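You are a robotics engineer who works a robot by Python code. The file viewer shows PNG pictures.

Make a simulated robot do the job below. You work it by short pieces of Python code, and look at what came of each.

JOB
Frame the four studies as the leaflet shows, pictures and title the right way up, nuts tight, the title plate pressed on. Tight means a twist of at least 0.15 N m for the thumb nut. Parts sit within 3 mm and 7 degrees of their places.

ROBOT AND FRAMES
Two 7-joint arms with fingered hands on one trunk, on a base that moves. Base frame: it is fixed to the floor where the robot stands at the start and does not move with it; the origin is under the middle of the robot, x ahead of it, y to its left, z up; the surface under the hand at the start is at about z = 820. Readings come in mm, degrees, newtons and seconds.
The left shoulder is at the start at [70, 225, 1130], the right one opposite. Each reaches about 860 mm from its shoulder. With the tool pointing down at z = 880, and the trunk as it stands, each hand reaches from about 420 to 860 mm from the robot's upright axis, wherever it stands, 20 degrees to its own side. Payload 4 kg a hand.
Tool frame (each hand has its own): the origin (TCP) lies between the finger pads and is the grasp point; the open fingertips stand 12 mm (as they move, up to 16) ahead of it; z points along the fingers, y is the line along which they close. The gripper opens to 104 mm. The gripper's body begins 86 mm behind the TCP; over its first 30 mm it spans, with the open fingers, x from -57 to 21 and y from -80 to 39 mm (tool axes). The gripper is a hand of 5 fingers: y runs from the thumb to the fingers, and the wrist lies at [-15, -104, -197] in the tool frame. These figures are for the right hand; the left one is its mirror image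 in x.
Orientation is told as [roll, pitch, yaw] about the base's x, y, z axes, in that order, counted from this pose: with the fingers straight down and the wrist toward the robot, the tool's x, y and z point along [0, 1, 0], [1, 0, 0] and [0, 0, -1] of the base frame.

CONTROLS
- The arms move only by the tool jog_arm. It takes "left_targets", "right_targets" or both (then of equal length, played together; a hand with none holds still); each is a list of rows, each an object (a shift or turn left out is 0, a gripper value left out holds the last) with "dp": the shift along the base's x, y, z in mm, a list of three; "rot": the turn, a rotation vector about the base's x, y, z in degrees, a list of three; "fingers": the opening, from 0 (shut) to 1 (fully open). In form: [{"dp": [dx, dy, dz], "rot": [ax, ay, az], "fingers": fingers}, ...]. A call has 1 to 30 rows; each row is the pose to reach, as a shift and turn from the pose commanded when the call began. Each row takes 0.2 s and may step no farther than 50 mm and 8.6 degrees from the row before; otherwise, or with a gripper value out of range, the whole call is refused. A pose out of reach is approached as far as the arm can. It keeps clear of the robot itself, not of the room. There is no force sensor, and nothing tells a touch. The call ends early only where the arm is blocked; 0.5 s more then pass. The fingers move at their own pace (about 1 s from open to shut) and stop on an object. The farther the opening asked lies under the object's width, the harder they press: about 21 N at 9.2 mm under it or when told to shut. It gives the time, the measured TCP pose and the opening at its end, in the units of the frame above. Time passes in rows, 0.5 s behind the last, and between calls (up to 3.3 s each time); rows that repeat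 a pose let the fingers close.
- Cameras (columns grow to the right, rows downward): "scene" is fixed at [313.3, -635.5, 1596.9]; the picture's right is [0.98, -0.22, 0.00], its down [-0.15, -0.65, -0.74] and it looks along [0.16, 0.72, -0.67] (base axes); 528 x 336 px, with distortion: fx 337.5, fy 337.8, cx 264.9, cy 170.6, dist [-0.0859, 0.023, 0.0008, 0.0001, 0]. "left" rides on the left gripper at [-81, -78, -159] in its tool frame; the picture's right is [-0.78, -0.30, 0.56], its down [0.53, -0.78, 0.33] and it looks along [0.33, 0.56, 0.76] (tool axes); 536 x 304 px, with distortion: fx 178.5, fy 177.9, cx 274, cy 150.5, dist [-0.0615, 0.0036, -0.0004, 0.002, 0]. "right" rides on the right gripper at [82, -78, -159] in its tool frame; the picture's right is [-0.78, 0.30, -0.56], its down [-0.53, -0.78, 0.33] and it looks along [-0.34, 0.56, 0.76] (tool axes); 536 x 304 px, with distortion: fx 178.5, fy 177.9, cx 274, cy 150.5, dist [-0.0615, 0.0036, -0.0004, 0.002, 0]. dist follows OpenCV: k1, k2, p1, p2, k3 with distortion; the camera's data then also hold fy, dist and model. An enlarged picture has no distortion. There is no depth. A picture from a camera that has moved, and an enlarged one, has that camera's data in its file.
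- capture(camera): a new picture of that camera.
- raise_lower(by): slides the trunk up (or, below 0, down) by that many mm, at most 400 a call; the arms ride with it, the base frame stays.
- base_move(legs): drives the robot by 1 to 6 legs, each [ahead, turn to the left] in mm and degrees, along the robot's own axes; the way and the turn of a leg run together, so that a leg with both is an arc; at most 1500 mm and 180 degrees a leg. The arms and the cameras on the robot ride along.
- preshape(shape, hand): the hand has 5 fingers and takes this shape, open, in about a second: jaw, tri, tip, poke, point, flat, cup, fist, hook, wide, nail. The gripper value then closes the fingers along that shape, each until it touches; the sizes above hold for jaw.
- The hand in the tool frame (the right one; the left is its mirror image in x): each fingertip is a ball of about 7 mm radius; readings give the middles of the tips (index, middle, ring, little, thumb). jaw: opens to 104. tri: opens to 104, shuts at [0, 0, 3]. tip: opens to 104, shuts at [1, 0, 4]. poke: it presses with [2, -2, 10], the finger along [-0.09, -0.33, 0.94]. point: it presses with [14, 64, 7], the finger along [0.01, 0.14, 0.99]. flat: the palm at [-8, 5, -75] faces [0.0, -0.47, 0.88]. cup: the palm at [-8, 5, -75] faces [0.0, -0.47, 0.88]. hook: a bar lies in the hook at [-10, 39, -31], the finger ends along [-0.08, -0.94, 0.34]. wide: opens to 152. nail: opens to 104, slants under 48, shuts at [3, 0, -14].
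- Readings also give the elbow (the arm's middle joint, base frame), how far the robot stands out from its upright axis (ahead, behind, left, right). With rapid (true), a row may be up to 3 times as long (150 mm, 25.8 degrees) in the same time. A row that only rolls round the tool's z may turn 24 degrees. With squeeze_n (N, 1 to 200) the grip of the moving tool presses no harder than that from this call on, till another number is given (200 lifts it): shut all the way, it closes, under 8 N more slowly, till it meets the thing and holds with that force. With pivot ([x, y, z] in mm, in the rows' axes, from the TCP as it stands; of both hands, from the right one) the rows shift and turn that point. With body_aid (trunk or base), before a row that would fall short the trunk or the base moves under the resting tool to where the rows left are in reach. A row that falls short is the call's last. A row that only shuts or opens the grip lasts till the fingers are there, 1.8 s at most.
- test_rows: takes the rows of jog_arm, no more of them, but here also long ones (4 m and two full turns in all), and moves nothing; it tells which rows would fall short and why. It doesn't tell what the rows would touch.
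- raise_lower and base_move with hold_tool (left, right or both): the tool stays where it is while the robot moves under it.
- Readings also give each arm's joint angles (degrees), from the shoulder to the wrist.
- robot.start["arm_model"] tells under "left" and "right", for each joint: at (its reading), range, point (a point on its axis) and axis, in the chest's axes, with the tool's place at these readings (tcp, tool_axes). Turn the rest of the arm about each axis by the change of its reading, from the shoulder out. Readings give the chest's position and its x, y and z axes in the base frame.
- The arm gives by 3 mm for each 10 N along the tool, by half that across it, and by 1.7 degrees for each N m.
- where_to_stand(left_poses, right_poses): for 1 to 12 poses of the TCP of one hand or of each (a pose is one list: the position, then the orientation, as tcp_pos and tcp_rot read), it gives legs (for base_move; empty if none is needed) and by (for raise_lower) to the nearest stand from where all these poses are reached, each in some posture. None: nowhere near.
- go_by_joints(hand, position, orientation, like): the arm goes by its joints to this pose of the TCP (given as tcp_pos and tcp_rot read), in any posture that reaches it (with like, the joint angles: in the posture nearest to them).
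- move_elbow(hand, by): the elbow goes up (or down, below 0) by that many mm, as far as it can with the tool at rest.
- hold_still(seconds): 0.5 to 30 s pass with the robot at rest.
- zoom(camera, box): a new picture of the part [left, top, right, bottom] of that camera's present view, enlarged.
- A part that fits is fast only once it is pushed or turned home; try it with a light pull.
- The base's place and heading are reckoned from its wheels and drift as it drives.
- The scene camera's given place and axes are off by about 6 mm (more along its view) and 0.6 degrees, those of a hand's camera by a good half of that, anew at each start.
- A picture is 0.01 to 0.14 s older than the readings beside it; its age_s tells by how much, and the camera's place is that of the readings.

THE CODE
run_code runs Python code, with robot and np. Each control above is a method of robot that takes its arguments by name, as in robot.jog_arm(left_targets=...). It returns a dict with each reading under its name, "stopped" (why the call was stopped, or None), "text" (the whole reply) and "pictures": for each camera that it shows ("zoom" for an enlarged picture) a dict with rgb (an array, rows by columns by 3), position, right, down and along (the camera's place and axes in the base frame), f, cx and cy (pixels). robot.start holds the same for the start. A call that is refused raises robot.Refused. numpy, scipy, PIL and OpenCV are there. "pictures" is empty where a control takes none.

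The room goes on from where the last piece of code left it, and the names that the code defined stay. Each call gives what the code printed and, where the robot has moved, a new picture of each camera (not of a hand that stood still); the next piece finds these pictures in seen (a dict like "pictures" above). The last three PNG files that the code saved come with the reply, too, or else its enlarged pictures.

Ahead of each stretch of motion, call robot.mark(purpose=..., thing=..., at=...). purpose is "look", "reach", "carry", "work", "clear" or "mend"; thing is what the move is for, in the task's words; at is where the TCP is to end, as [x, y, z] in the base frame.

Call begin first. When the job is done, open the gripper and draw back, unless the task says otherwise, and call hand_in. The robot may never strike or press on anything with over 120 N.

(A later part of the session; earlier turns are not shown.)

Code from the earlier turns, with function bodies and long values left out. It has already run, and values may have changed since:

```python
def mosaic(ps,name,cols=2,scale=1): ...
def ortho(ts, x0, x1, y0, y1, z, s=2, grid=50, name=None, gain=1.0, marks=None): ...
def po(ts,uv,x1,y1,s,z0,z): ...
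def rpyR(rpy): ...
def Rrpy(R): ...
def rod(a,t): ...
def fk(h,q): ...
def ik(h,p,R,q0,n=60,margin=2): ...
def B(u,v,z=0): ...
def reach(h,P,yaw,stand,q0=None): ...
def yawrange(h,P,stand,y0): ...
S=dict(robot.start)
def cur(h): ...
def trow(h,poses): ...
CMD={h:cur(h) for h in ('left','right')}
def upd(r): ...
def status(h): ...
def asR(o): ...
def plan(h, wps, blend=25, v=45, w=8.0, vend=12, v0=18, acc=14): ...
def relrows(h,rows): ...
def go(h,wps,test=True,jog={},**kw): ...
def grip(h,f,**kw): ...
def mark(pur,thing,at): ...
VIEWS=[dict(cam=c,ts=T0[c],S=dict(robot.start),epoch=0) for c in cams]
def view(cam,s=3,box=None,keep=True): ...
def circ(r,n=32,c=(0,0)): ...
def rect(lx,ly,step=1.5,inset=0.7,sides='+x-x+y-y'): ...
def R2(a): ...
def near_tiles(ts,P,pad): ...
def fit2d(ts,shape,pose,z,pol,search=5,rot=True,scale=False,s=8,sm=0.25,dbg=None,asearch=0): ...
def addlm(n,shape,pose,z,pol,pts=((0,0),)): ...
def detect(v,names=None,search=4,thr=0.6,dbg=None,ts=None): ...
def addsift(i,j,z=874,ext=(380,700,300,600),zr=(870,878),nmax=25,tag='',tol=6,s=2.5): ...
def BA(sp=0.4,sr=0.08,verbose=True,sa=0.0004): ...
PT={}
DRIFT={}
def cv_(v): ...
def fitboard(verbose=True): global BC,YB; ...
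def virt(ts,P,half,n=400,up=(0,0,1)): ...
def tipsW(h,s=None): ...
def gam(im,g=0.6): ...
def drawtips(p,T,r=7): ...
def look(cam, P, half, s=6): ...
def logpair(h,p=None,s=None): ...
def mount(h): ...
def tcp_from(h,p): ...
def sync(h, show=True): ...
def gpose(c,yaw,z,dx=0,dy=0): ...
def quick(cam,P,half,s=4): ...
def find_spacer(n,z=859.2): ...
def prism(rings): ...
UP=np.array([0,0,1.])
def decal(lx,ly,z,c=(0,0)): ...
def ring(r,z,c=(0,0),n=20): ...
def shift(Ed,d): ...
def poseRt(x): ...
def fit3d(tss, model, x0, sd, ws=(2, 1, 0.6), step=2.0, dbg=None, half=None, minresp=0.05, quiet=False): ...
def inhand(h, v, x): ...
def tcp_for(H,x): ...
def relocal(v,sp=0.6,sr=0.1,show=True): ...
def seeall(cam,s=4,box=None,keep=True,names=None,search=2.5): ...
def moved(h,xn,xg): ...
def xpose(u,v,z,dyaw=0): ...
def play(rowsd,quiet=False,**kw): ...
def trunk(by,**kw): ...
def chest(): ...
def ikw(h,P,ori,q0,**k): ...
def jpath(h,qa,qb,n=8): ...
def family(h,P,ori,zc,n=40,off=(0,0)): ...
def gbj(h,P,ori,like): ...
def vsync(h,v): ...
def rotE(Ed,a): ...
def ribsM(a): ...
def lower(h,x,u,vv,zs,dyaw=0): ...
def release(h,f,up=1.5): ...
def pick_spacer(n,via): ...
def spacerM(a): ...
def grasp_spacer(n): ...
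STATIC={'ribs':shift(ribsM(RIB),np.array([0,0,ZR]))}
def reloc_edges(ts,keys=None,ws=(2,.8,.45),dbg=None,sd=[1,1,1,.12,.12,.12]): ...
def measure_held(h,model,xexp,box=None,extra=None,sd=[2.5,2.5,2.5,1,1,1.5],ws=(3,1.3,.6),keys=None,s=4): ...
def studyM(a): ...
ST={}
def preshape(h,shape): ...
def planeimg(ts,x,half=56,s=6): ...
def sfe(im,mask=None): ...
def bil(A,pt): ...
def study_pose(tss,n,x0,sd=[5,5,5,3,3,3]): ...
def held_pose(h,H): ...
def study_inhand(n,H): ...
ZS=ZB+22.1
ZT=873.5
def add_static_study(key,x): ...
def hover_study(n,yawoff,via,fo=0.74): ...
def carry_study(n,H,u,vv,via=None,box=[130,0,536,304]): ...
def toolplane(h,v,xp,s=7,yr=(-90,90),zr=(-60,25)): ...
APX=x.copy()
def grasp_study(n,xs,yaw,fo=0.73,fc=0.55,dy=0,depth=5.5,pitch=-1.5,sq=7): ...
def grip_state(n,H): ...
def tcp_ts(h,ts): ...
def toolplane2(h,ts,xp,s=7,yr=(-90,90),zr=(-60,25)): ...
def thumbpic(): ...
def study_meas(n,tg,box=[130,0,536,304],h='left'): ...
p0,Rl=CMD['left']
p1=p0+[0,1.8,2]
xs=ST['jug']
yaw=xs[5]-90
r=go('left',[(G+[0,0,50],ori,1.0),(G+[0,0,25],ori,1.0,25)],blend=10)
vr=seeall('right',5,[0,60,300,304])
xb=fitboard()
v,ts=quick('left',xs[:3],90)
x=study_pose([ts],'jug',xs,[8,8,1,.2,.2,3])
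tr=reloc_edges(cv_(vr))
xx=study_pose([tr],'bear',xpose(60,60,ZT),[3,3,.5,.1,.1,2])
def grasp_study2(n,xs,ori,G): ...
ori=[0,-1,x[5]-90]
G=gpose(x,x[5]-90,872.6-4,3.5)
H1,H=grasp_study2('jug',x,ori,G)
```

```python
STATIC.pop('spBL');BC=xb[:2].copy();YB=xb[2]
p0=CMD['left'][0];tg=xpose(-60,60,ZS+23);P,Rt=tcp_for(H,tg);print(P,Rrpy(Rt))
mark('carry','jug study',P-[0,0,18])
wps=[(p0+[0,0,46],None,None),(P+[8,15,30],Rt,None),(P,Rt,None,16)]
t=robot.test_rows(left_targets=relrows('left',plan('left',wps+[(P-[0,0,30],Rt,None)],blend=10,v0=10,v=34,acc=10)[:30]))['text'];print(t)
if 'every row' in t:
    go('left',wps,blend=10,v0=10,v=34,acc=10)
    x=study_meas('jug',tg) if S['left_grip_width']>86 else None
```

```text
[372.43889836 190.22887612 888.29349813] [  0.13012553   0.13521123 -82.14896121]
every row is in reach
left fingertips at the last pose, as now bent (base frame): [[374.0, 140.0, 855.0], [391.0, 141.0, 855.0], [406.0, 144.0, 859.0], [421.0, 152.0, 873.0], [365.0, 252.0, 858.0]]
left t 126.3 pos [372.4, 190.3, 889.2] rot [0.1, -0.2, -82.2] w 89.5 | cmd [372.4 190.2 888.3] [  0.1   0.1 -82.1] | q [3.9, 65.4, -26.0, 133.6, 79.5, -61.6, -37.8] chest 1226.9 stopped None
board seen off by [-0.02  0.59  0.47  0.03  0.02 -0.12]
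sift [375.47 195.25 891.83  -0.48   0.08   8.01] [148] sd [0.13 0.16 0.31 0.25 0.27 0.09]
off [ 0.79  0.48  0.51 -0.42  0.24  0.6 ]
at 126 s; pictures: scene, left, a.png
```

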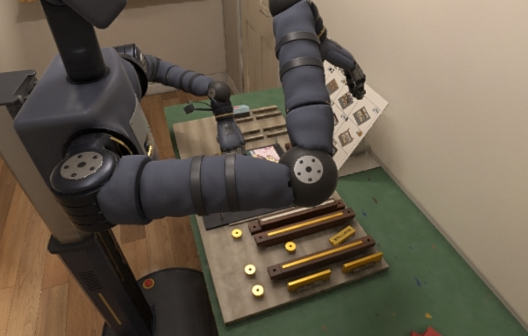

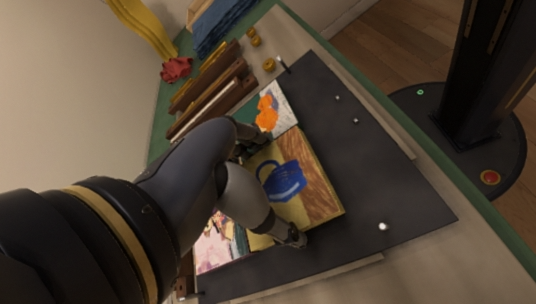

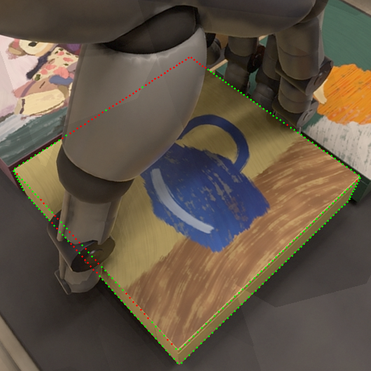

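```python
mark('work','jug study',moved('left',x,xpose(-60,60.3,ZT))[0])
lower('left',x,-60,60.3,[888,883,877,ZT-3.5])
x=study_meas('jug',xpose(-60,60,ZT));print(S['left_fingertips'])
```

```text
left t 127.5 pos [371.2, 190.2, 868.5] rot [0.6, 0.2, -82.6] w 89.0 | cmd [371.6 190.1 866.4] [  0.4   0.6 -82.7] | q [2.6, 64.1, -27.9, 131.9, 76.6, -60.3, -39.7] chest 1227.3 stopped None
board seen off by [ 0.36  0.35  0.26 -0.23  0.21  0.06]
sift [373.49 195.11 872.16   0.26  -0.37   7.24] [139] sd [0.14 0.16 0.33 0.25 0.27 0.09]
off [-1.25  0.44 -1.23  0.35 -0.25 -0.13]
[[-5.4, 50.3, 3.5], [10.5, 50.5, 3.9], [27.6, 50.7, -0.5], [43.5, 45.6, -14.4], [0.4, -61.7, 1.0]]
at 128 s; pictures: scene, left, a.png
```

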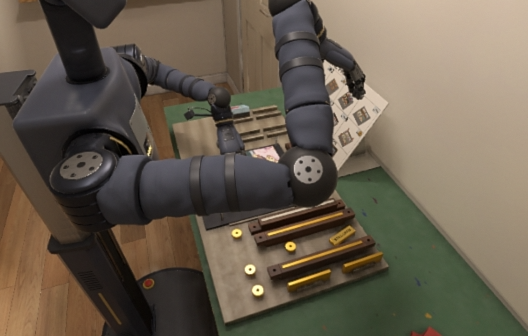

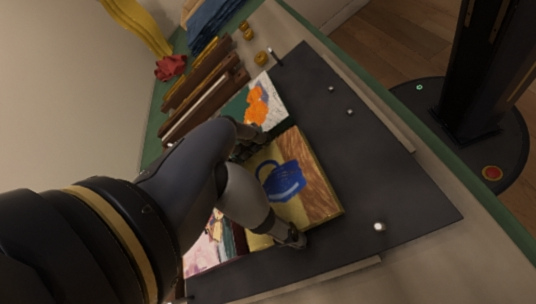

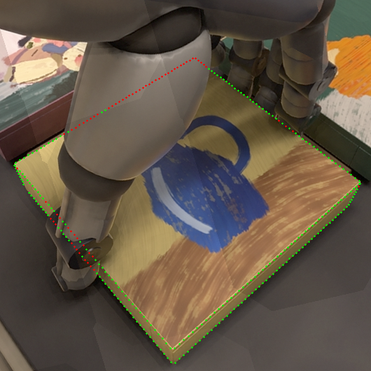

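```python
p0,Rl=CMD['left'];ty=Rl[:,1];mark('clear','jug study',p0+[0,0,55])
p1=p0-ty*4.3+[0.8,0,2]
play({'left':[(p0-ty*2+[0.8,0,2],Rl,0.55),(p1,Rl,0.695)]});print(S['left_fingertips'])
def slab_grip(xs,depth,dx=3,dy=-4,pitch=-1):
    Ro,t=poseRt(xs);Rt=Ro@rpyR([0,pitch,0]);return t-Ro[:,2]*depth-Rt@[dx,dy,0],Rt
G,Rg=slab_grip(APX,4);nrm=poseRt(APX)[0][:,2]
mark('reach','apple study',G)
r=go('left',[(p1+[0,0,22],None,None,12),(p1+[0,0,58],None,None),(G+nrm*75,Rg,1.0),(G+nrm*28,Rg,1.0,22)],blend=10,v0=8)
print(S['left_fingertips']);sync('left')
v,ts=quick('left',APX[:3],90);x=study_pose([ts],'apple',APX,[8,8,8,5,3,3]);dbg=[];x2=fit3d([ts],studyM,x,[1,1,1,.5,.5,.5],ws=(1,.5),dbg=dbg);print((x-APX).round(2))
tr=reloc_edges(cv_(view('right',5,[0,140,220,304],keep=False)))
for n,uv in(('jug',(-60,60)),('oranges',(-60,-60))):
    xx=study_pose([tr],n,xpose(*uv,872.7),[3,3,.5,1,1,2]);print(n,(xx-xpose(*uv,872.7)).round(2))
    if n=='jug': add_static_study('stBL',xx)
mosaic([drawtips(virt(ts,G+nrm*20,100,530),tipsW('left'))]+dbg,'a.png',2)
```

```text
left t 128.4 pos [372.6, 194.1, 869.0] rot [0.5, 0.5, -82.7] w 100.2 | cmd [371.8 194.4 868.5] [  0.4   0.6 -82.7] | q [2.6, 64.7, -27.6, 131.6, 77.6, -60.3, -40.4] chest 1227.1 stopped None
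[[-6.7, 56.7, 3.2], [11.0, 54.5, 3.6], [27.9, 55.2, 0.6], [43.0, 47.8, -14.1], [1.3, -64.5, -1.0]]
left t 132.5 pos [454.0, 560.8, 886.4] rot [-24.9, -1.3, 5.2] w 151.0 | cmd [452.8 560.5 889.1] [-24.7  -1.2   4.7] | q [53.2, 98.2, -92.4, 84.2, 163.7, -31.4, -54.3] chest 1228.8 stopped None
[[-6.5, 81.9, -13.3], [10.5, 83.5, -13.1], [27.1, 83.7, -16.9], [45.7, 77.4, -38.0], [0.1, -82.7, -14.5]]
sync left [ 1.4   0.69 -1.26] [-0.29 -0.02  0.42] cam-tcp [0.26 0.63 2.09]
sift [448.68 563.92 860.97 -26.02  -1.19   4.58] [229] sd [0.09 0.03 0.22 0.19 0.16 0.06]
fit [448.07 564.4  860.46 -25.81  -1.15   4.56] sd [0.08 0.04 0.18 0.14 0.14 0.07] inl [(201, 265)]
[-0.8  10.97 -5.01 -1.32 -0.88  0.27]
board seen off by [ 1.04  1.19 -0.22 -0.07 -0.04 -0.02]
sift [373.71 196.68 871.08  -0.03   0.37   7.74] [254] sd [0.12 0.1  0.41 0.18 0.2  0.05]
jug [-1.04  1.75 -1.62 -0.03  0.37  0.43]
sift [390.58  75.06 873.04  -0.15  -0.64   6.84] [674] sd [0.06 0.03 0.26 0.16 0.19 0.04]
oranges [ 0.57 -0.85  0.34 -0.15 -0.64 -0.47]
at 132 s; pictures: scene, left, a.png
```

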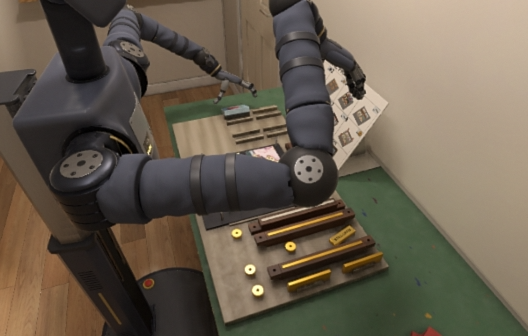

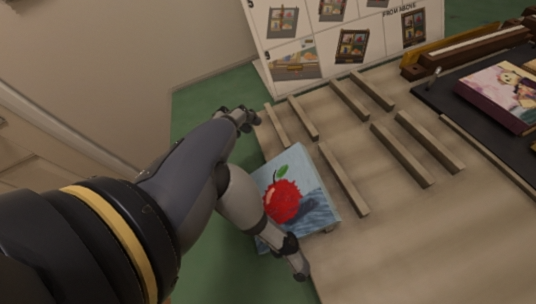

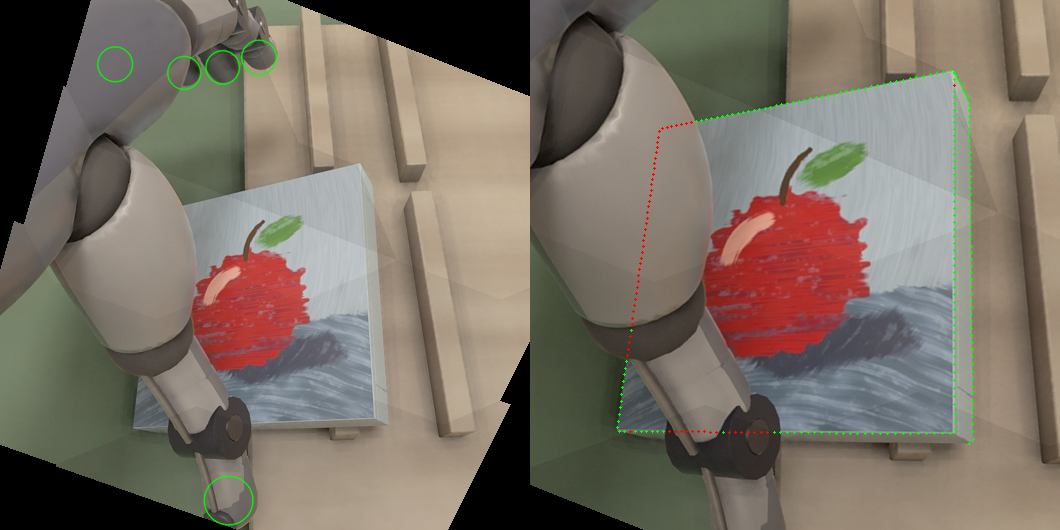

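```python
APX=(x+x2)/2;G,Rg=slab_grip(APX,4.3);nrm=poseRt(APX)[0][:,2]
Hn=(np.array([3,-4,-3.5]),Rg.T@poseRt(APX)[0]);P,Rt=tcp_for(Hn,xpose(60,-60,ZS+23))
rows=plan('left',[(G,Rg,1.0,14)])
print(robot.test_rows(left_targets=relrows('left',rows))['text'])
rows=plan('left',[(G,Rg,1.0),(G+nrm*15,Rg),(G+[0,-15,62],Rt),(P+[0,0,34],Rt),(P-[0,0,30],Rt)],blend=0)
print(len(rows),robot.test_rows(left_targets=relrows('left',rows[:30]))['text'])
print(S['left_elbow'],[(int(a[0]),a[1].round(0).astype(int).tolist(),a[2].round(0).tolist()) for a in sorted(family('left',G,Rg,1228,14,(60,0)),key=lambda a:a[1][0])][::3])
```

```text
every row is in reach
left fingertips at the last pose, as now bent (base frame): [[533.0, 568.0, 878.0], [533.0, 583.0, 870.0], [532.0, 600.0, 866.0], [524.0, 625.0, 877.0], [368.0, 560.0, 870.0]]
18 every row is in reach
left fingertips at the last pose, as now bent (base frame): [[594.0, 93.0, 875.0], [593.0, 110.0, 874.0], [592.0, 127.0, 878.0], [583.0, 144.0, 899.0], [430.0, 79.0, 873.0]]
[108.9, 558.9, 1245.3] [(28, [-38, 65, 28, 81, 115, -47, -30], [62.0, 527.0, 1113.0]), (37, [-28, 56, 31, 81, 101, -57, -25], [62.0, 505.0, 1066.0]), (35, [-9, 39, 44, 81, 76, -80, -26], [105.0, 444.0, 982.0]), (16, [9, 27, 58, 81, 53, -98, -35], [184.0, 389.0, 946.0])]
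at 132 s; pictures: scene
```

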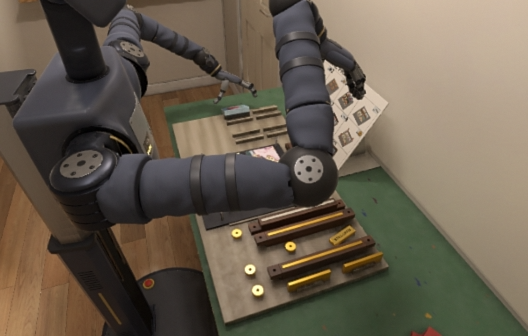

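```python
H1,H=grasp_study2('apple',APX,Rg,G)
```

```text
left t 133.5 pos [451.2, 559.9, 858.4] rot [-25.7, -2.1, 4.9] w 151.0 | cmd [452.8 560.  858.3] [-25.9  -2.1   5. ] | q [83.0, 96.7, -122.5, 81.5, 164.3, -31.8, -57.9] chest 1226.7 stopped None
left t 135.4 pos [451.1, 561.0, 858.4] rot [-25.8, -1.9, 4.8] w 88.6 | cmd [452.8 560.  858.3] [-25.9  -2.1   5. ] | q [82.8, 96.7, -122.1, 81.4, 163.8, -32.1, -57.4] chest 1226.7 stopped None
sift [447.65 565.03 859.65 -25.84  -0.96   5.63] [192] sd [0.14 0.04 0.26 0.25 0.19 0.08]
fit [447.08 565.53 859.07 -25.7   -0.96   5.61] sd [0.05 0.04 0.12 0.13 0.11 0.06] inl [(237, 324)]
in hand [ 5.48 -4.85 -2.37] turned [-0.57  0.15 -1.32]
tip depths below top [  7.2   6.2   2.  -12.3   4. ] tips [[-5.8, 51.4, 5.3], [11.3, 51.3, 4.2], [28.2, 51.9, 0.0], [43.1, 46.9, -14.4], [-1.2, -59.8, 1.2]] w 88.6
left t 136.1 pos [451.3, 563.8, 864.5] rot [-25.6, -2.2, 4.8] w 89.1 | cmd [452.5 562.3 863.2] [-25.9  -2.1   5. ] | q [82.6, 97.3, -121.0, 81.6, 162.4, -32.5, -56.2] chest 1226.7 stopped None
sift [448.67 567.1  863.64 -25.92  -1.72   5.53] [194] sd [0.14 0.04 0.26 0.24 0.19 0.07]
fit [448.12 567.59 863.08 -25.75  -1.7    5.45] sd [0.05 0.04 0.12 0.13 0.11 0.06] inl [(244, 324)]
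in hand [ 5.72 -4.41 -1.8 ] turned [-0.4  -0.11  0.54]
tip depths below top [  7.1   5.9   2.5 -12.6   3. ] tips [[-5.8, 51.4, 5.3], [10.4, 51.9, 4.1], [27.0, 51.3, 0.7], [43.1, 46.9, -14.4], [0.1, -59.8, 1.2]] w 89.1
at 136 s; pictures: scene, left, b.png
```

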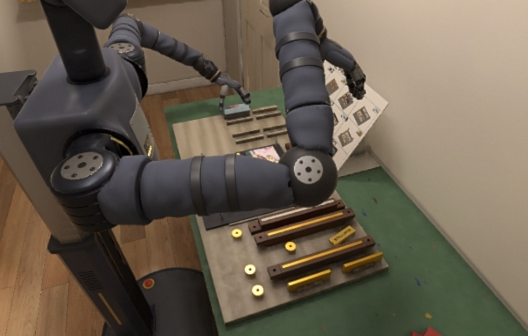

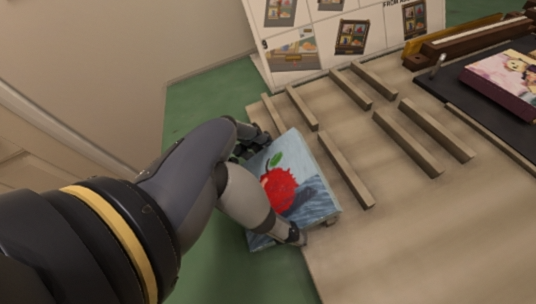

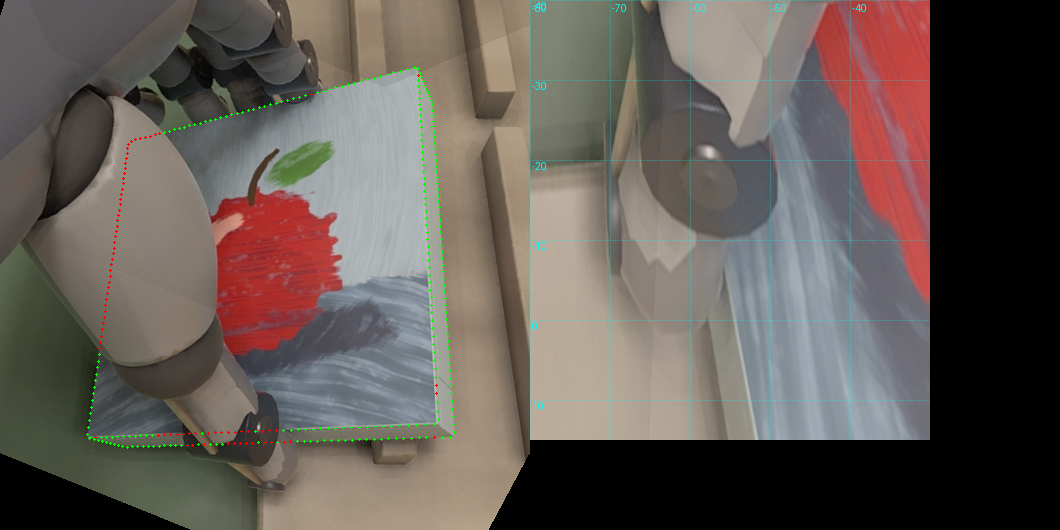

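```python
STATIC.pop('spTR')
p0,Rl=CMD['left'];tg=xpose(60,-60,ZS+23);P,Rt=tcp_for(H,tg);print(P,Rrpy(Rt))
mark('carry','apple study',P-[0,0,18])
wps=[(p0+nrm*8+[0,0,5],None,None,12),(np.array([458,500,918]),Rt,None),(P+[-3,15,30],Rt,None),(P,Rt,None,16)]
kw=dict(blend=10,v0=8,v=34,acc=10,w=5.5)
rows=plan('left',wps+[(P-[0,0,30],Rt,None)],**kw);t=robot.test_rows(left_targets=relrows('left',rows[:30]))['text'];print(len(rows),t)
if 'every row' in t:
    go('left',wps,**kw)
    x=study_meas('apple',tg) if S['left_grip_width']>86 else None
```

```text
[514.06740469  85.98371554 889.50349375] [-0.01908323 -0.03127286  6.52066455]
23 every row is in reach
left fingertips at the last pose, as now bent (base frame): [[564.0, 86.0, 857.0], [563.0, 103.0, 857.0], [560.0, 119.0, 861.0], [555.0, 134.0, 875.0], [453.0, 80.0, 860.0]]
left t 140.7 pos [513.8, 87.3, 891.1] rot [0.2, 0.4, 6.4] w 89.4 | cmd [514.1  86.  889.5] [-0.  -0.   6.5] | q [60.7, 35.2, -87.0, 123.3, 25.7, -93.3, 92.0] chest 1228.7 stopped None
board seen off by [ 0.03  0.92 -1.06 -0.06  0.05 -0.04]
sift [509.48  89.27 893.47  -0.37   0.6    7.22] [125] sd [0.16 0.16 0.33 0.34 0.27 0.07]
off [ 0.16 -1.54  1.95 -0.38  0.55 -0.1 ]
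at 141 s; pictures: scene, left, a.png
```

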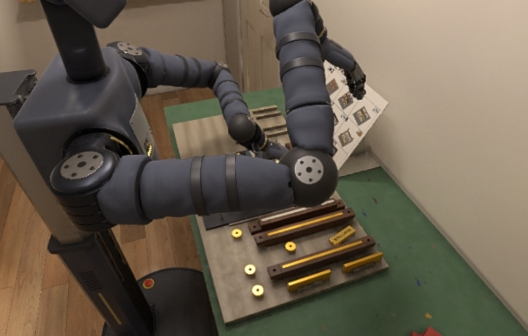

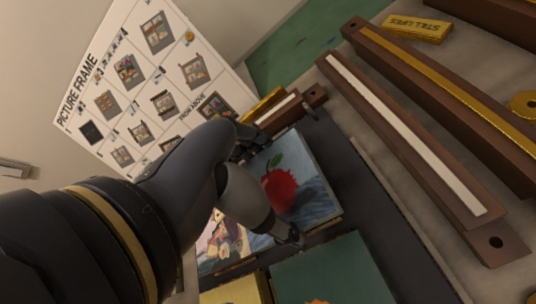

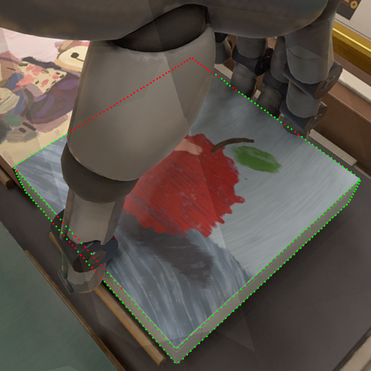

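```python
mark('work','apple study',moved('left',x,xpose(60,-60.3,ZT))[0])
lower('left',x,60,-60.3,[889,884,878,ZT-3.5])
x=study_meas('apple',xpose(60,-60,ZT));print(S['left_fingertips'])
```

```text
left t 141.9 pos [513.4, 87.4, 870.1] rot [0.4, -0.5, 6.4] w 89.5 | cmd [514.   87.3 866.3] [ 0.4 -0.6  6.6] | q [58.5, 34.9, -88.7, 121.6, 21.9, -91.6, 92.6] chest 1227.7 stopped None
board seen off by [ 0.76 -0.45 -1.26  0.05  0.22 -0.14]
sift [507.6   91.46 874.12  -0.21   0.04   7.48] [120] sd [0.15 0.16 0.3  0.32 0.23 0.07]
off [-1.72  0.66  0.47 -0.14  0.05  0.18]
[[-5.9, 51.6, 3.5], [10.9, 51.1, 3.6], [28.3, 50.6, 1.0], [43.1, 46.9, -14.4], [0.0, -61.3, 1.6]]
at 142 s; pictures: scene, left, a.png
```

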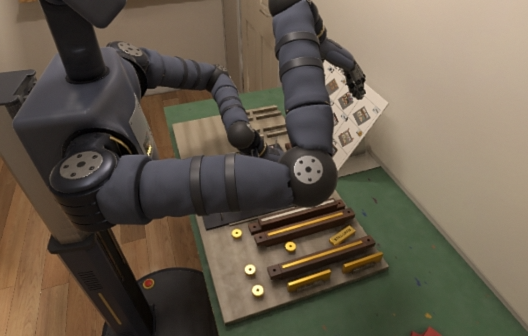

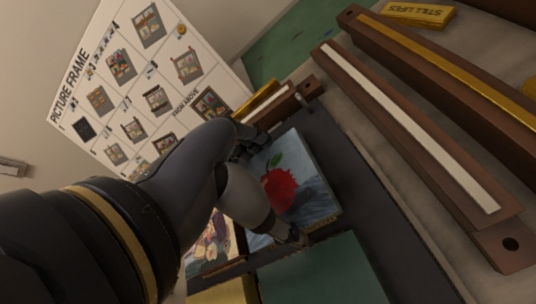

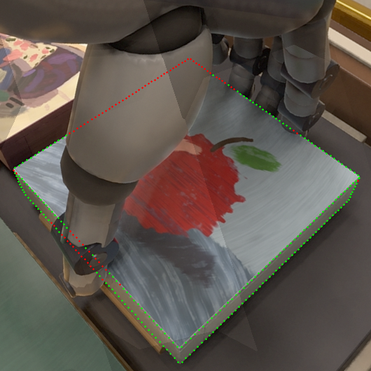

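```python
def boxM(a): return prism([(a[0],a[1],-a[2]),(a[0],a[1],0)])
V=lambda i:cv_(VIEWS[i])
dbg=[];xbar=fit3d([V(0),V(1),V(2)],boxM,[648.5,169,871,0,0,97.3,229,7,34],[2,2,1,0,0,.5,2,1,1],ws=(2,1,.6),step=4,dbg=dbg)
def railM(a,kind='W'):
    L,w,h,lap,sl,sw,sh=a
    Ed=prism([(L-2*lap,w,-h),(L-2*lap,w,0)])+shift(prism([(sl,sw,0),(sl,sw,sh)]),np.zeros(3))
    z0,z1=(-h,-h/2) if kind=='W' else (-h/2,0)
    for s_ in(1,-1): Ed+=shift(prism([(lap,w,z0),(lap,w,z1)]),np.array([s_*(L-lap)/2,0,0]))+ring(3.72,z1,(s_*132.8,0),20)
    return Ed
def holes(a,b):
    A,Bq=PT['hole'+a+'.0'],PT['hole'+b+'.0'];d=A-Bq;return [*(A+Bq)[:2]/2,871,0,0,np.degrees(np.arctan2(d[1],d[0]))],np.linalg.norm(d)
RL={}
for n in('W1','W2','G1','G2'):
    x0,L=holes(n+'a',n+'b');d=[];RL[n]=fit3d([V(0),V(1),V(2)] if n=='W1' else [V(1),V(2),V(8)],lambda a:railM(a,n[0]),x0+[293.5,27.5,34,29,223,7.5,1.5],[1,1,1,0,0,.3,2,1,1,1,3,1,1],ws=(2,1,.5),step=4,dbg=d);print(n,L);dbg+=d[:1]
mosaic([dbg[1]]+dbg[3:5],'a.png',3)
for h,n,P,y in [('left','bar',(648,168,872),7.3),('left','barp',B(0,0,884),7.3),('left','W1',(618,150,865),5),('left','railL',B(0,133,875),-82.7)]:
    print(n,trow(h,[(np.array(P)+[0,0,50],[0,0,y]),(P,[0,0,y])])['text'].split('\n')[0])
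```

```text
fit [647.46 168.39 870.92   0.     0.    97.27 231.43   7.25  33.51] sd [0.19 0.26 0.35 0.04 0.51 0.11 0.34] inl [(144, 210), (141, 197), (152, 210)]
fit [617.46 149.58 870.84   0.     0.    94.95 293.43  27.46  33.47  28.6  223.52   8.06   2.64] sd [0.08 0.09 0.16 0.02 0.33 0.11 0.2  0.22 0.35 0.11 0.15] inl [(397, 548), (425, 526), (367, 559)]
W1 265.4801207047291
fit [542.93 -37.52 870.98   0.     0.     7.23 293.19  27.4   33.55  28.92 223.36   7.77   2.72] sd [0.08 0.04 0.12 0.03 0.29 0.1  0.25 0.21 0.34 0.1  0.17] inl [(449, 509), (268, 559), (413, 506)]
W2 265.47741155475194
fit [549.51 -88.75 871.04   0.     0.     7.25 293.03  27.56  33.28  29.11 222.82   7.47   2.64] sd [0.07 0.03 0.08 0.02 0.27 0.1  0.2  0.17 0.34 0.1  0.13] inl [(471, 526), (315, 559), (455, 536)]
G1 265.5811445354176
fit [ 562.71 -191.72  870.68    0.      0.      7.27  293.18   27.41   33.26   29.13  223.17    7.68    2.87] sd [0.06 0.03 0.08 0.02 0.21 0.1  0.19 0.14 0.27 0.1  0.12] inl [(395, 526), (480, 559), (434, 537)]
G2 265.5179958140278
bar every row is in reach
barp every row is in reach
W1 every row is in reach
railL every row is in reach
at 142 s; pictures: scene, a.png
```

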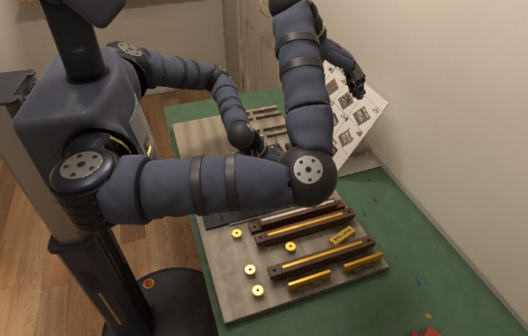

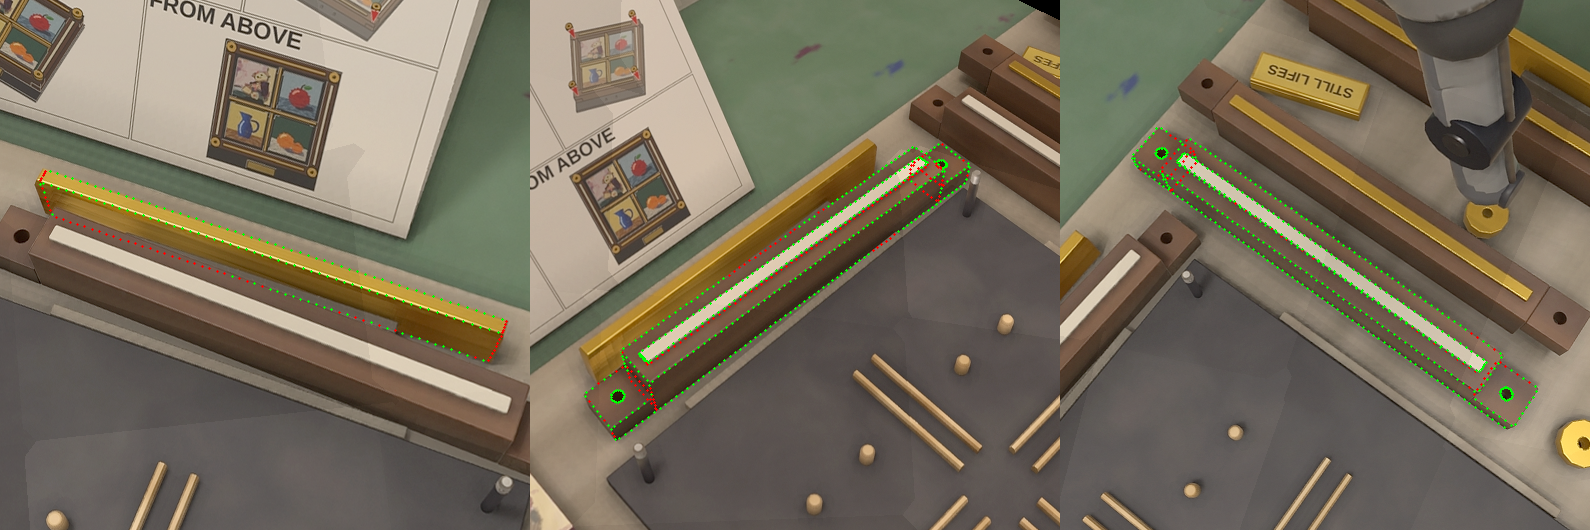

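```python
RD=[293.3,27.5,33.5,29.0,223.2,7.7,2.7];DZ=2.0
p0,Rl=CMD['left'];ty=Rl[:,1];mark('clear','apple study',p0+[0,0,55])
p1=p0+ty*2.8+[0,-0.3,3]
play({'left':[(p0+ty*1.8+[0,-0.3,3],Rl,0.55),(p1,Rl,0.695)]});print(S['left_fingertips'])
go('left',[(p1+[0,0,22],None,None,12),(p1+[20,12,48],None,None)],blend=6,v0=8,vend=20)
G=gpose(xbar,7.3,873,4)
mark('reach','long bar',G)
preshape('left','jaw')
go('left',[(G+[0,0,40],7.3,0.17),(G+[0,0,22],7.3,0.17,14)],blend=8,v=30)
print(S['left_fingertips']);sync('left')
v,ts=quick('left',CMD['left'][0],60,6)
mosaic([toolplane2('left',ts,xp,9,yr,(-45,20)) for xp,yr in((-9.5,(-60,20)),(-13.5,(-10,70)))],'a.png',2)
tr=reloc_edges(cv_(view('right',5,[0,120,220,304],keep=False)))
for n,uv in(('apple',(60,-60)),('oranges',(-60,-60))):
    xx=study_pose([tr],n,xpose(*uv,872.7),[3,3,.5,1,1,2]);print(n,(xx-xpose(*uv,872.7)).round(2))
    add_static_study('stTR' if n=='apple' else 'stBR',xx)
```

```text
left t 142.7 pos [515.0, 88.2, 869.7] rot [0.5, -0.4, 6.4] w 100.2 | cmd [516.8  87.3 869.3] [ 0.4 -0.6  6.6] | q [58.6, 35.0, -88.5, 121.4, 22.1, -91.4, 92.4] chest 1228.1 stopped None
[[-6.1, 53.8, 4.0], [11.1, 53.6, 3.7], [28.0, 54.9, -0.3], [43.1, 49.0, -14.7], [-1.7, -65.0, 0.2]]
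left t 144.0 pos [534.9, 100.8, 918.4] rot [0.5, -0.4, 6.4] w 104.6 | cmd [536.8  99.3 917.3] [ 0.4 -0.6  6.6] | q [64.0, 37.1, -84.1, 122.8, 29.9, -92.8, 88.6] chest 1228.3 stopped None
jaw 96.8 [[-5.1, 58.6, 3.7], [10.3, 58.3, 3.0], [28.1, 60.2, -0.5], [43.3, 56.0, -18.9], [0.2, -59.4, 1.1]]
left t 146.7 pos [648.7, 164.2, 896.5] rot [0.1, 0.1, 6.8] w 18.1 | cmd [648.  164.4 895. ] [0.  0.  7.3] | q [65.5, 40.6, -81.4, 101.4, 35.2, -73.3, 73.3] chest 1227.8 stopped None
[[-6.9, 14.9, 4.7], [11.3, 14.4, 3.4], [28.2, 17.3, 0.2], [42.7, 17.8, -12.6], [-1.2, -17.0, 3.4]]
sync left [-0.46 -0.31  1.19] [ 0.03  0.1  -0.49] cam-tcp [-1.71 -0.13 -0.44]
board seen off by [ 0.65  1.3  -1.17 -0.06 -0.01 -0.02]
sift [509.48  92.3  873.18  -0.24  -0.3    7.35] [314] sd [0.02 0.02 0.33 0.67 0.57 0.04]
apple [ 0.45  1.13  0.48 -0.24 -0.3   0.04]
sift [389.62  75.05 874.01  -0.05  -0.63   6.82] [675] sd [0.07 0.03 0.28 0.16 0.19 0.04]
oranges [-0.39 -0.85  1.31 -0.05 -0.63 -0.49]
at 147 s; pictures: scene, left, a.png
```

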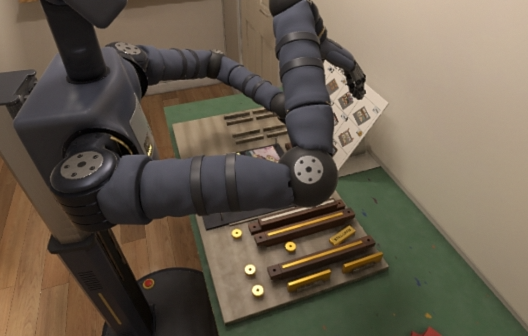

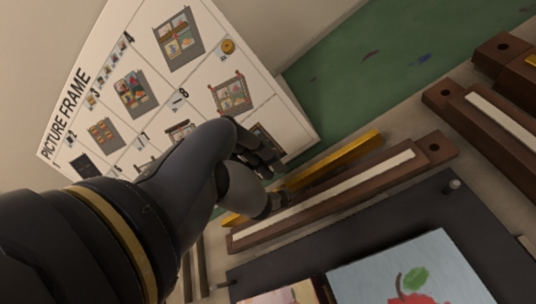

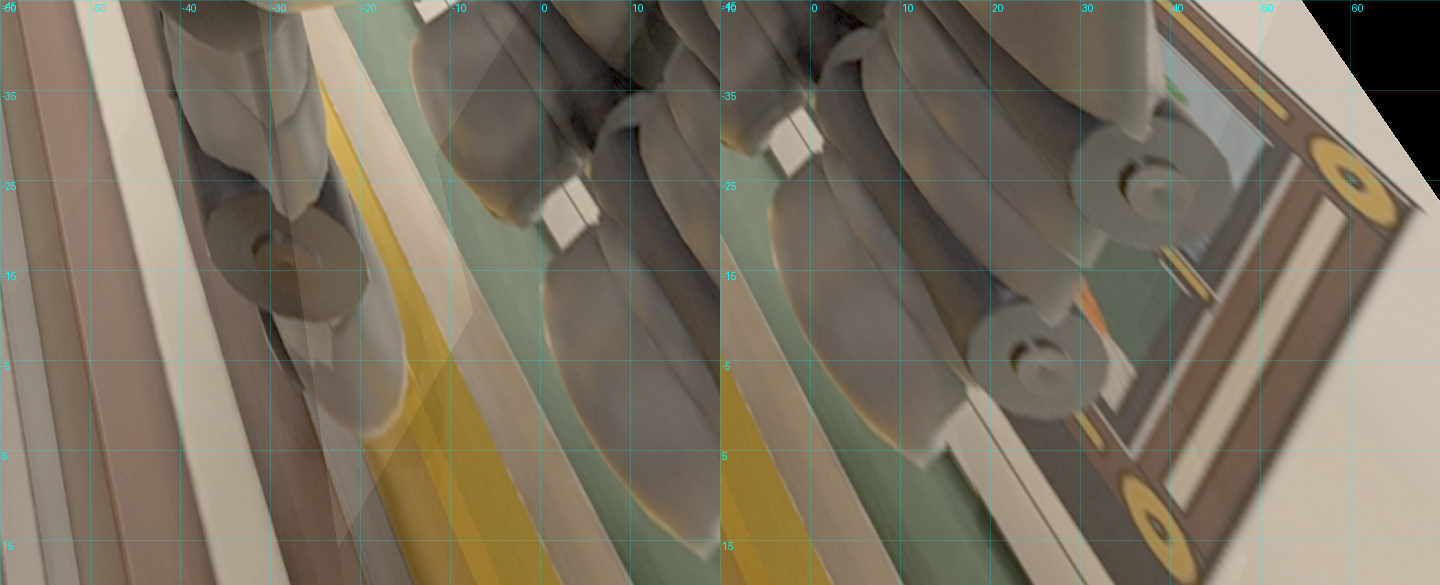

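```python
BARL=[231.4,7.25,33.5]
v=view('left',4,[150,40,500,280],keep=False);ts=cv_(v);dbg=[]
xb_=fit3d([ts],lambda a:boxM(BARL),xbar[:6],[2,.5,.7,0,0,.3],ws=(2.5,1.2,.6),step=3,dbg=dbg)
xw=fit3d([ts],lambda a:railM(RD,'W'),RL['W1'][:6],[2,2,1,0,0,.5],ws=(2.5,1.2,.6),step=4,dbg=dbg)
print((xb_-xbar[:6]).round(2),(xw-RL['W1'][:6]).round(2));print(tcp_ts('left',ts)[0].round(2),CMD['left'][0].round(2))
mosaic(dbg,'a.png',2)
```

```text
fit [648.04 168.58 871.5    0.     0.    97.18] sd [0.12 0.34 0.33 0.03] inl [(146, 267)]
fit [618.04 148.15 871.51   0.     0.    94.91] sd [0.04 0.08 0.12 0.02] inl [(387, 519)]
[ 0.58  0.19  0.59  0.    0.   -0.08] [ 0.59 -1.42  0.67  0.    0.   -0.04]
[647.63 163.67 896.06] [647.51 164.11 896.19]
at 147 s; pictures: a.png
```

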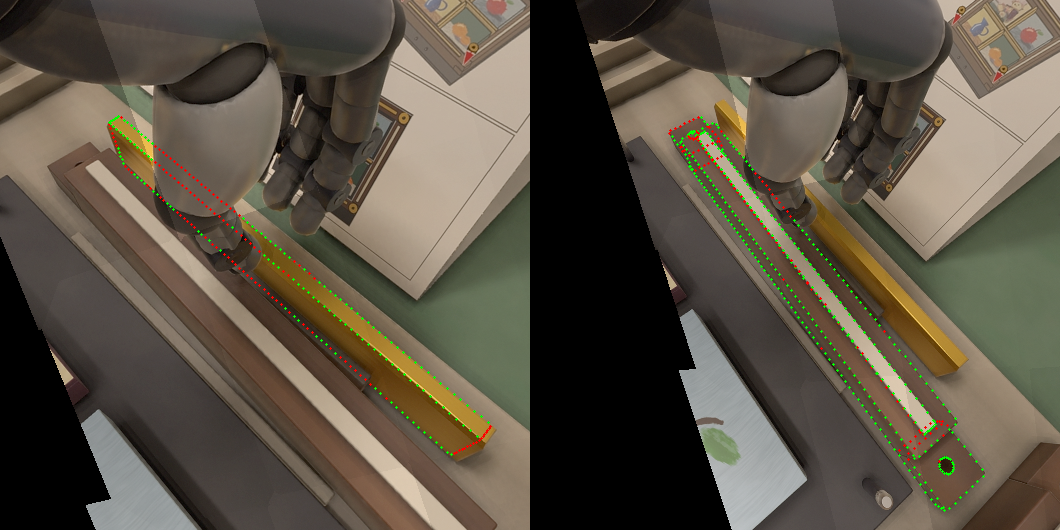

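```python
yaw=xb_[5]-90;Rg=asR(yaw);zt=871.2+DZ
def bp(u,h): return gpose(xb_,yaw,zt+h+3.4,4,-u)
rows=[(bp(6,12),Rg,0.17),(bp(6,6.5),Rg,0.17),(bp(5.8,3),Rg,0.17),(bp(3,2.3),Rg,0.17),(bp(0.3,1.8),Rg,0.17),(bp(0.6,-1),Rg,0.11),(bp(0.8,-4),Rg,0.11)]
play({'left':rows});print(S['left_fingertips'])
v=view('left',4,[150,40,500,280],keep=False);ts=cv_(v);dbg=[]
x1=fit3d([ts],lambda a:boxM(BARL),xb_,[2,.5,.7,2,.1,.3],ws=(2.5,1.2,.6),step=3,dbg=dbg)
xw2=fit3d([ts],lambda a:railM(RD,'W'),xw+[-6,0,0,0,0,1.3],[4,2,1,1,0,1.5],ws=(5,2.5,1.2,.6),step=4,dbg=dbg)
H,_=inhand('left',v,x1);print(H[0].round(2))
mosaic([drawtips(virt(ts,CMD['left'][0],40,530),tipsW('left')-[0,0,DZ])]+dbg,'a.png',3)
```

```text
left t 148.6 pos [648.9, 165.6, 874.9] rot [0.0, -0.1, 7.3] w 13.5 | cmd [649.3 164.7 872.6] [0.  0.  7.2] | q [64.2, 39.9, -83.2, 99.2, 33.1, -70.8, 74.9] chest 1228.0 stopped None
[[-4.2, 11.1, 3.3], [10.8, 13.8, 3.3], [27.3, 11.0, 0.8], [43.1, 12.4, -11.7], [-0.7, -7.9, 0.2]]
fit [649.46 168.54 870.99   2.14  -0.01  97.12] sd [0.17 0.44 0.38 0.16 0.09 0.05] inl [(155, 267)]
fit [615.74 148.24 870.65   1.85   0.    95.9 ] sd [0.06 0.07 0.12 0.17 0.03] inl [(212, 539)]
[4.07 0.88 2.17]
at 149 s; pictures: scene, left, a.png
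```

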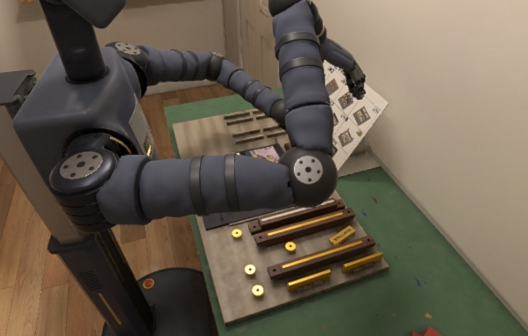

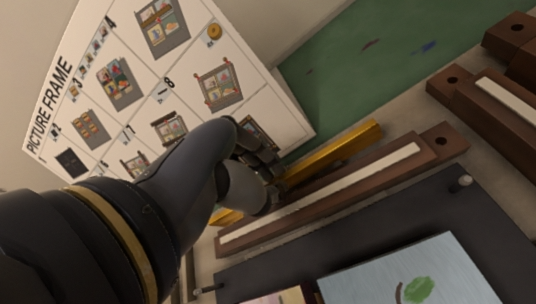

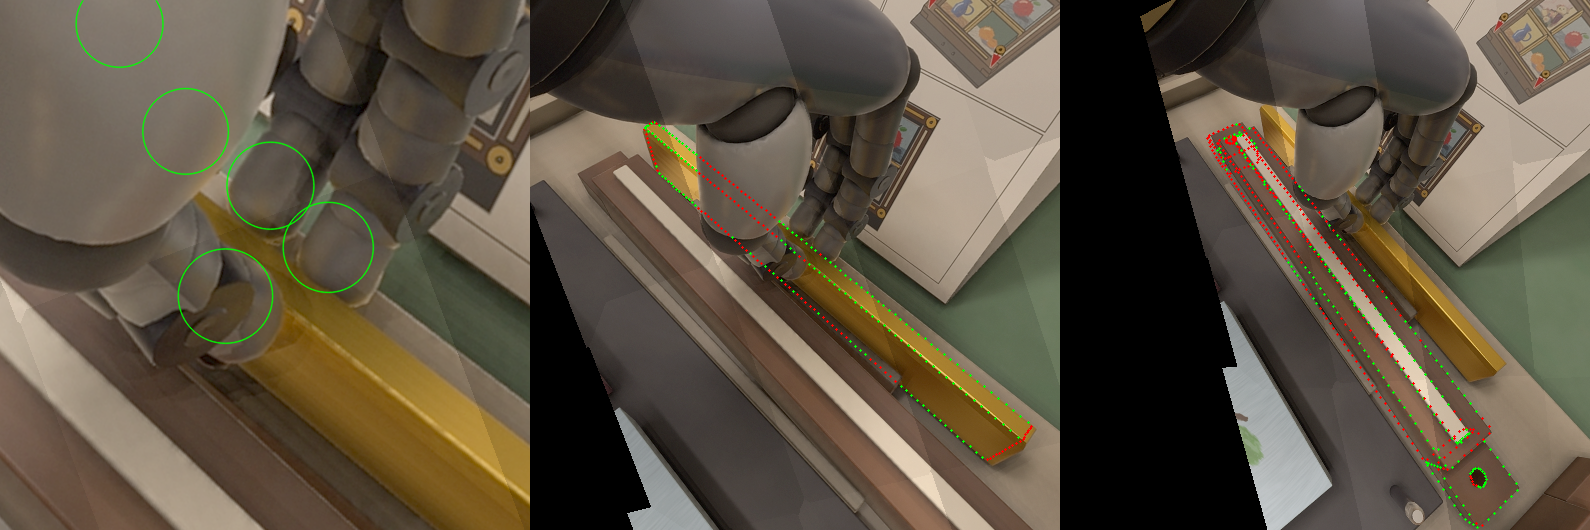

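```python
dbg=[]
for dx in(-2,-4):
    xw2=fit3d([ts],lambda a:railM(RD,'W'),xw+[dx,0,0,0,0,0],[2,1,.5,.5,0,1],ws=(2,1.2,.6),step=4,dbg=dbg)
tr=reloc_edges(cv_(view('right',5,[0,40,260,304],keep=False)))
ortho(tr,570,680,-10,310,846,4.5,grid=10,name='a.png',gain=1.5)
mosaic(dbg,'b.png',2)
```

```text
fit [616.68 148.3  870.55   0.46   0.    95.25] sd [0.04 0.08 0.12 0.09 0.02] inl [(368, 528)]
fit [616.61 148.3  870.63   0.34   0.    95.23] sd [0.04 0.08 0.11 0.1  0.02] inl [(332, 524)]
board seen off by [-0.25  1.3  -1.92 -0.1  -0.06  0.01]
at 149 s; pictures: a.png, b.png
```

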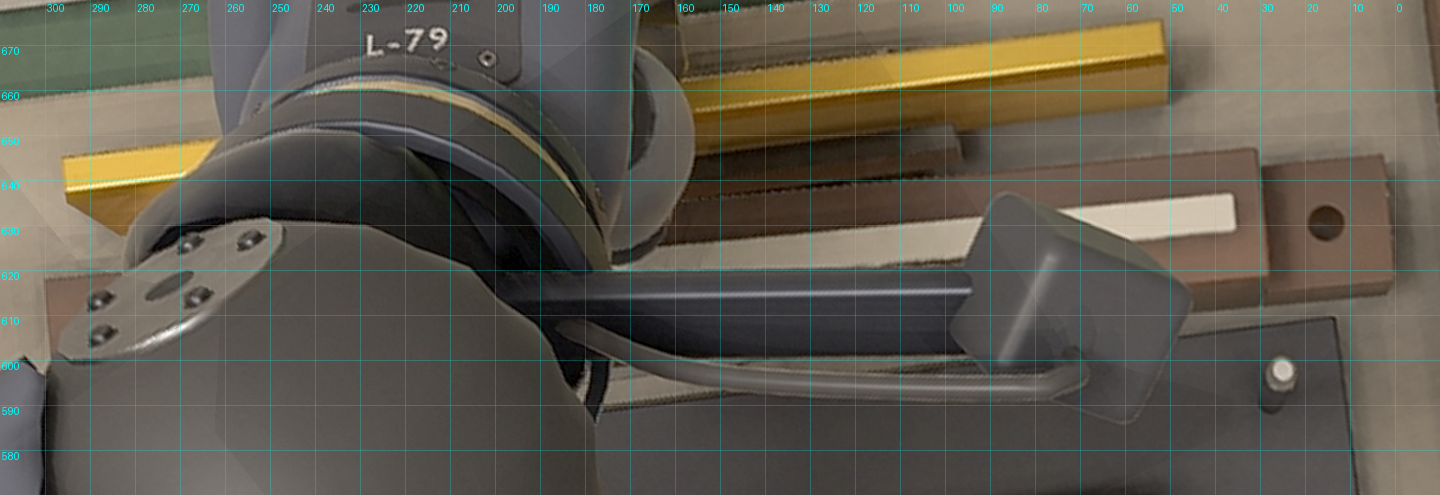

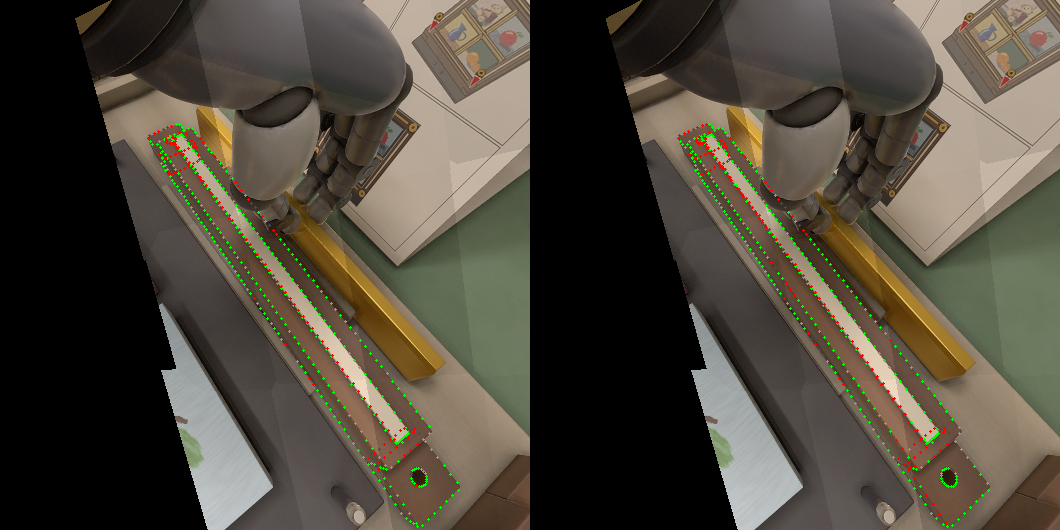

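```python
Rp_=asR([0,10,yaw]);uh=np.array([np.cos(np.radians(yaw)),np.sin(np.radians(yaw)),0]);vh=np.cross(UP,uh)
def bq(u,vv,h): return np.array([xb_[0],xb_[1],zt+h+1.2])+uh*u+vh*vv
p0=CMD['left'][0];mark('reach','long bar',bq(1,-40,-3.5))
Rm=asR([0,5,yaw])
rows=[(p0+[0,0,6],Rg,0.11),(bq(1.5,-12,11),Rg,0.11),(bq(2,-28,12),Rm,0.11),(bq(2.2,-40,11),Rp_,0.11),(bq(2.2,-40,6),Rp_,0.11),(bq(2.4,-40,1),Rp_,0.11),(bq(2.4,-40,-4),Rp_,0.11)]
play({'left':rows});print(S['left_fingertips'])
def barstate(x0,L,h='left'):
    v=view(h,4,[150,40,536,304] if h=='left' else [0,40,390,304],keep=False);ts=cv_(v);dbg=[]
    x1=fit3d([ts],lambda a:boxM(L),x0,[2,2,2,3,1,1],ws=(2.5,1.2,.6),step=3,dbg=dbg)
    H,_=inhand(h,v,x1);T=(np.array(S[h+'_fingertips'])+[0,0,DZ]-H[0])@H[1];print('in hand',H[0].round(2),'tips in bar frame',T.round(1).tolist())
    mosaic([drawtips(virt(ts,CMD[h][0],40,530),tipsW(h)-[0,0,DZ])]+dbg,'a.png',2);return x1,H
x1,H=barstate(x1,BARL)
```

```text
left t 150.5 pos [655.2, 129.3, 871.2] rot [0.2, 10.0, 7.3] w 11.5 | cmd [655.4 129.2 870.4] [ 0.  10.   7.2] | q [66.2, 31.8, -81.0, 89.1, 44.8, -74.7, 68.0] chest 1228.4 stopped None
[[-6.0, 11.9, 4.3], [11.4, 13.0, 4.3], [27.6, 12.8, -0.3], [43.1, 16.0, -11.6], [-0.2, -13.0, 3.7]]
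fit [649.16 167.08 872.65   2.06  -0.64  97.4 ] sd [0.28 0.15 0.95 0.19 0.45 0.13] inl [(130, 258)]
in hand [38.75 -1.54 -0.65] tips in bar frame [[-44.9, -12.2, -8.3], [-27.5, -13.3, -8.6], [-11.2, -13.8, -4.2], [4.3, -18.6, 6.4], [-38.9, 12.4, -4.4]]
at 150 s; pictures: scene, left, a.png
```

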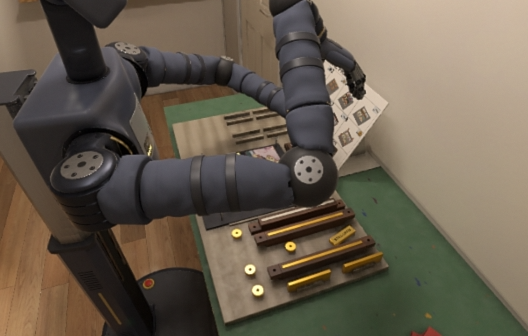

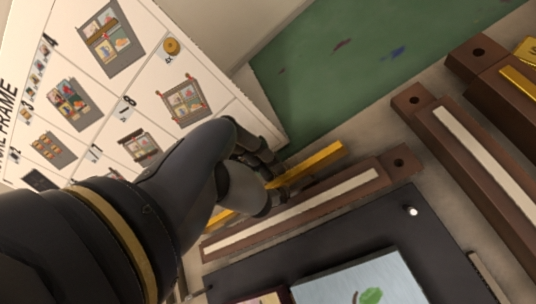

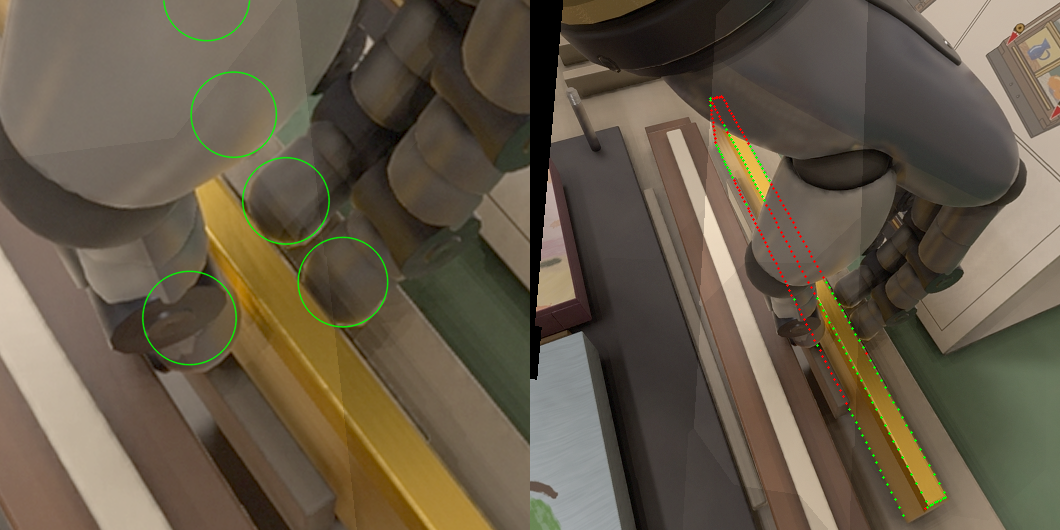

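```python
p0,Rl=CMD['left']
play({'left':[(p0-uh*0.8,Rl,0.0)]},squeeze_n=15);print(S['left_fingertips'])
mark('carry','long bar',B(0,-40,884))
p0=CMD['left'][0]
play({'left':[(p0+[0,0,3],Rl,0.),(p0+[0,0,8],Rl,0.),(p0+[0,0,14],Rl,0.)]});print(S['left_fingertips'])
x2,H=barstate(x1+[0,0,12,2,0,0],BARL)
```

```text
left t 151.6 pos [654.2, 131.5, 871.0] rot [0.3, 9.9, 7.2] w 3.8 | cmd [654.6 129.1 870.4] [ 0.  10.   7.2] | q [66.1, 32.0, -81.0, 89.3, 44.6, -74.7, 68.0] chest 1228.4 stopped None
[[-5.1, 9.0, 4.9], [10.1, 8.7, 4.1], [27.6, 8.5, -0.5], [43.2, 5.6, -12.5], [-0.1, -10.7, 3.1]]
left t 152.7 pos [654.1, 130.0, 884.5] rot [0.2, 9.9, 7.2] w 3.5 | cmd [654.6 129.1 884.4] [ 0.  10.   7.2] | q [68.2, 32.5, -81.8, 90.5, 46.4, -75.6, 68.4] chest 1227.3 stopped None
[[-5.1, 9.0, 4.9], [9.6, 10.7, 4.6], [27.6, 8.5, -0.5], [43.2, 5.6, -12.5], [-0.1, -10.7, 3.1]]
fit [648.43 167.68 885.51   1.89  -0.61  97.37] sd [0.3  0.15 1.01 0.19 0.4  0.11] inl [(163, 258)]
in hand [38.86 -1.94 -0.38] tips in bar frame [[-44.1, -9.6, -8.4], [-29.4, -11.4, -8.5], [-11.3, -10.0, -3.2], [4.4, -8.9, 9.0], [-38.9, 9.6, -4.0]]
at 153 s; pictures: scene, left, a.png
```

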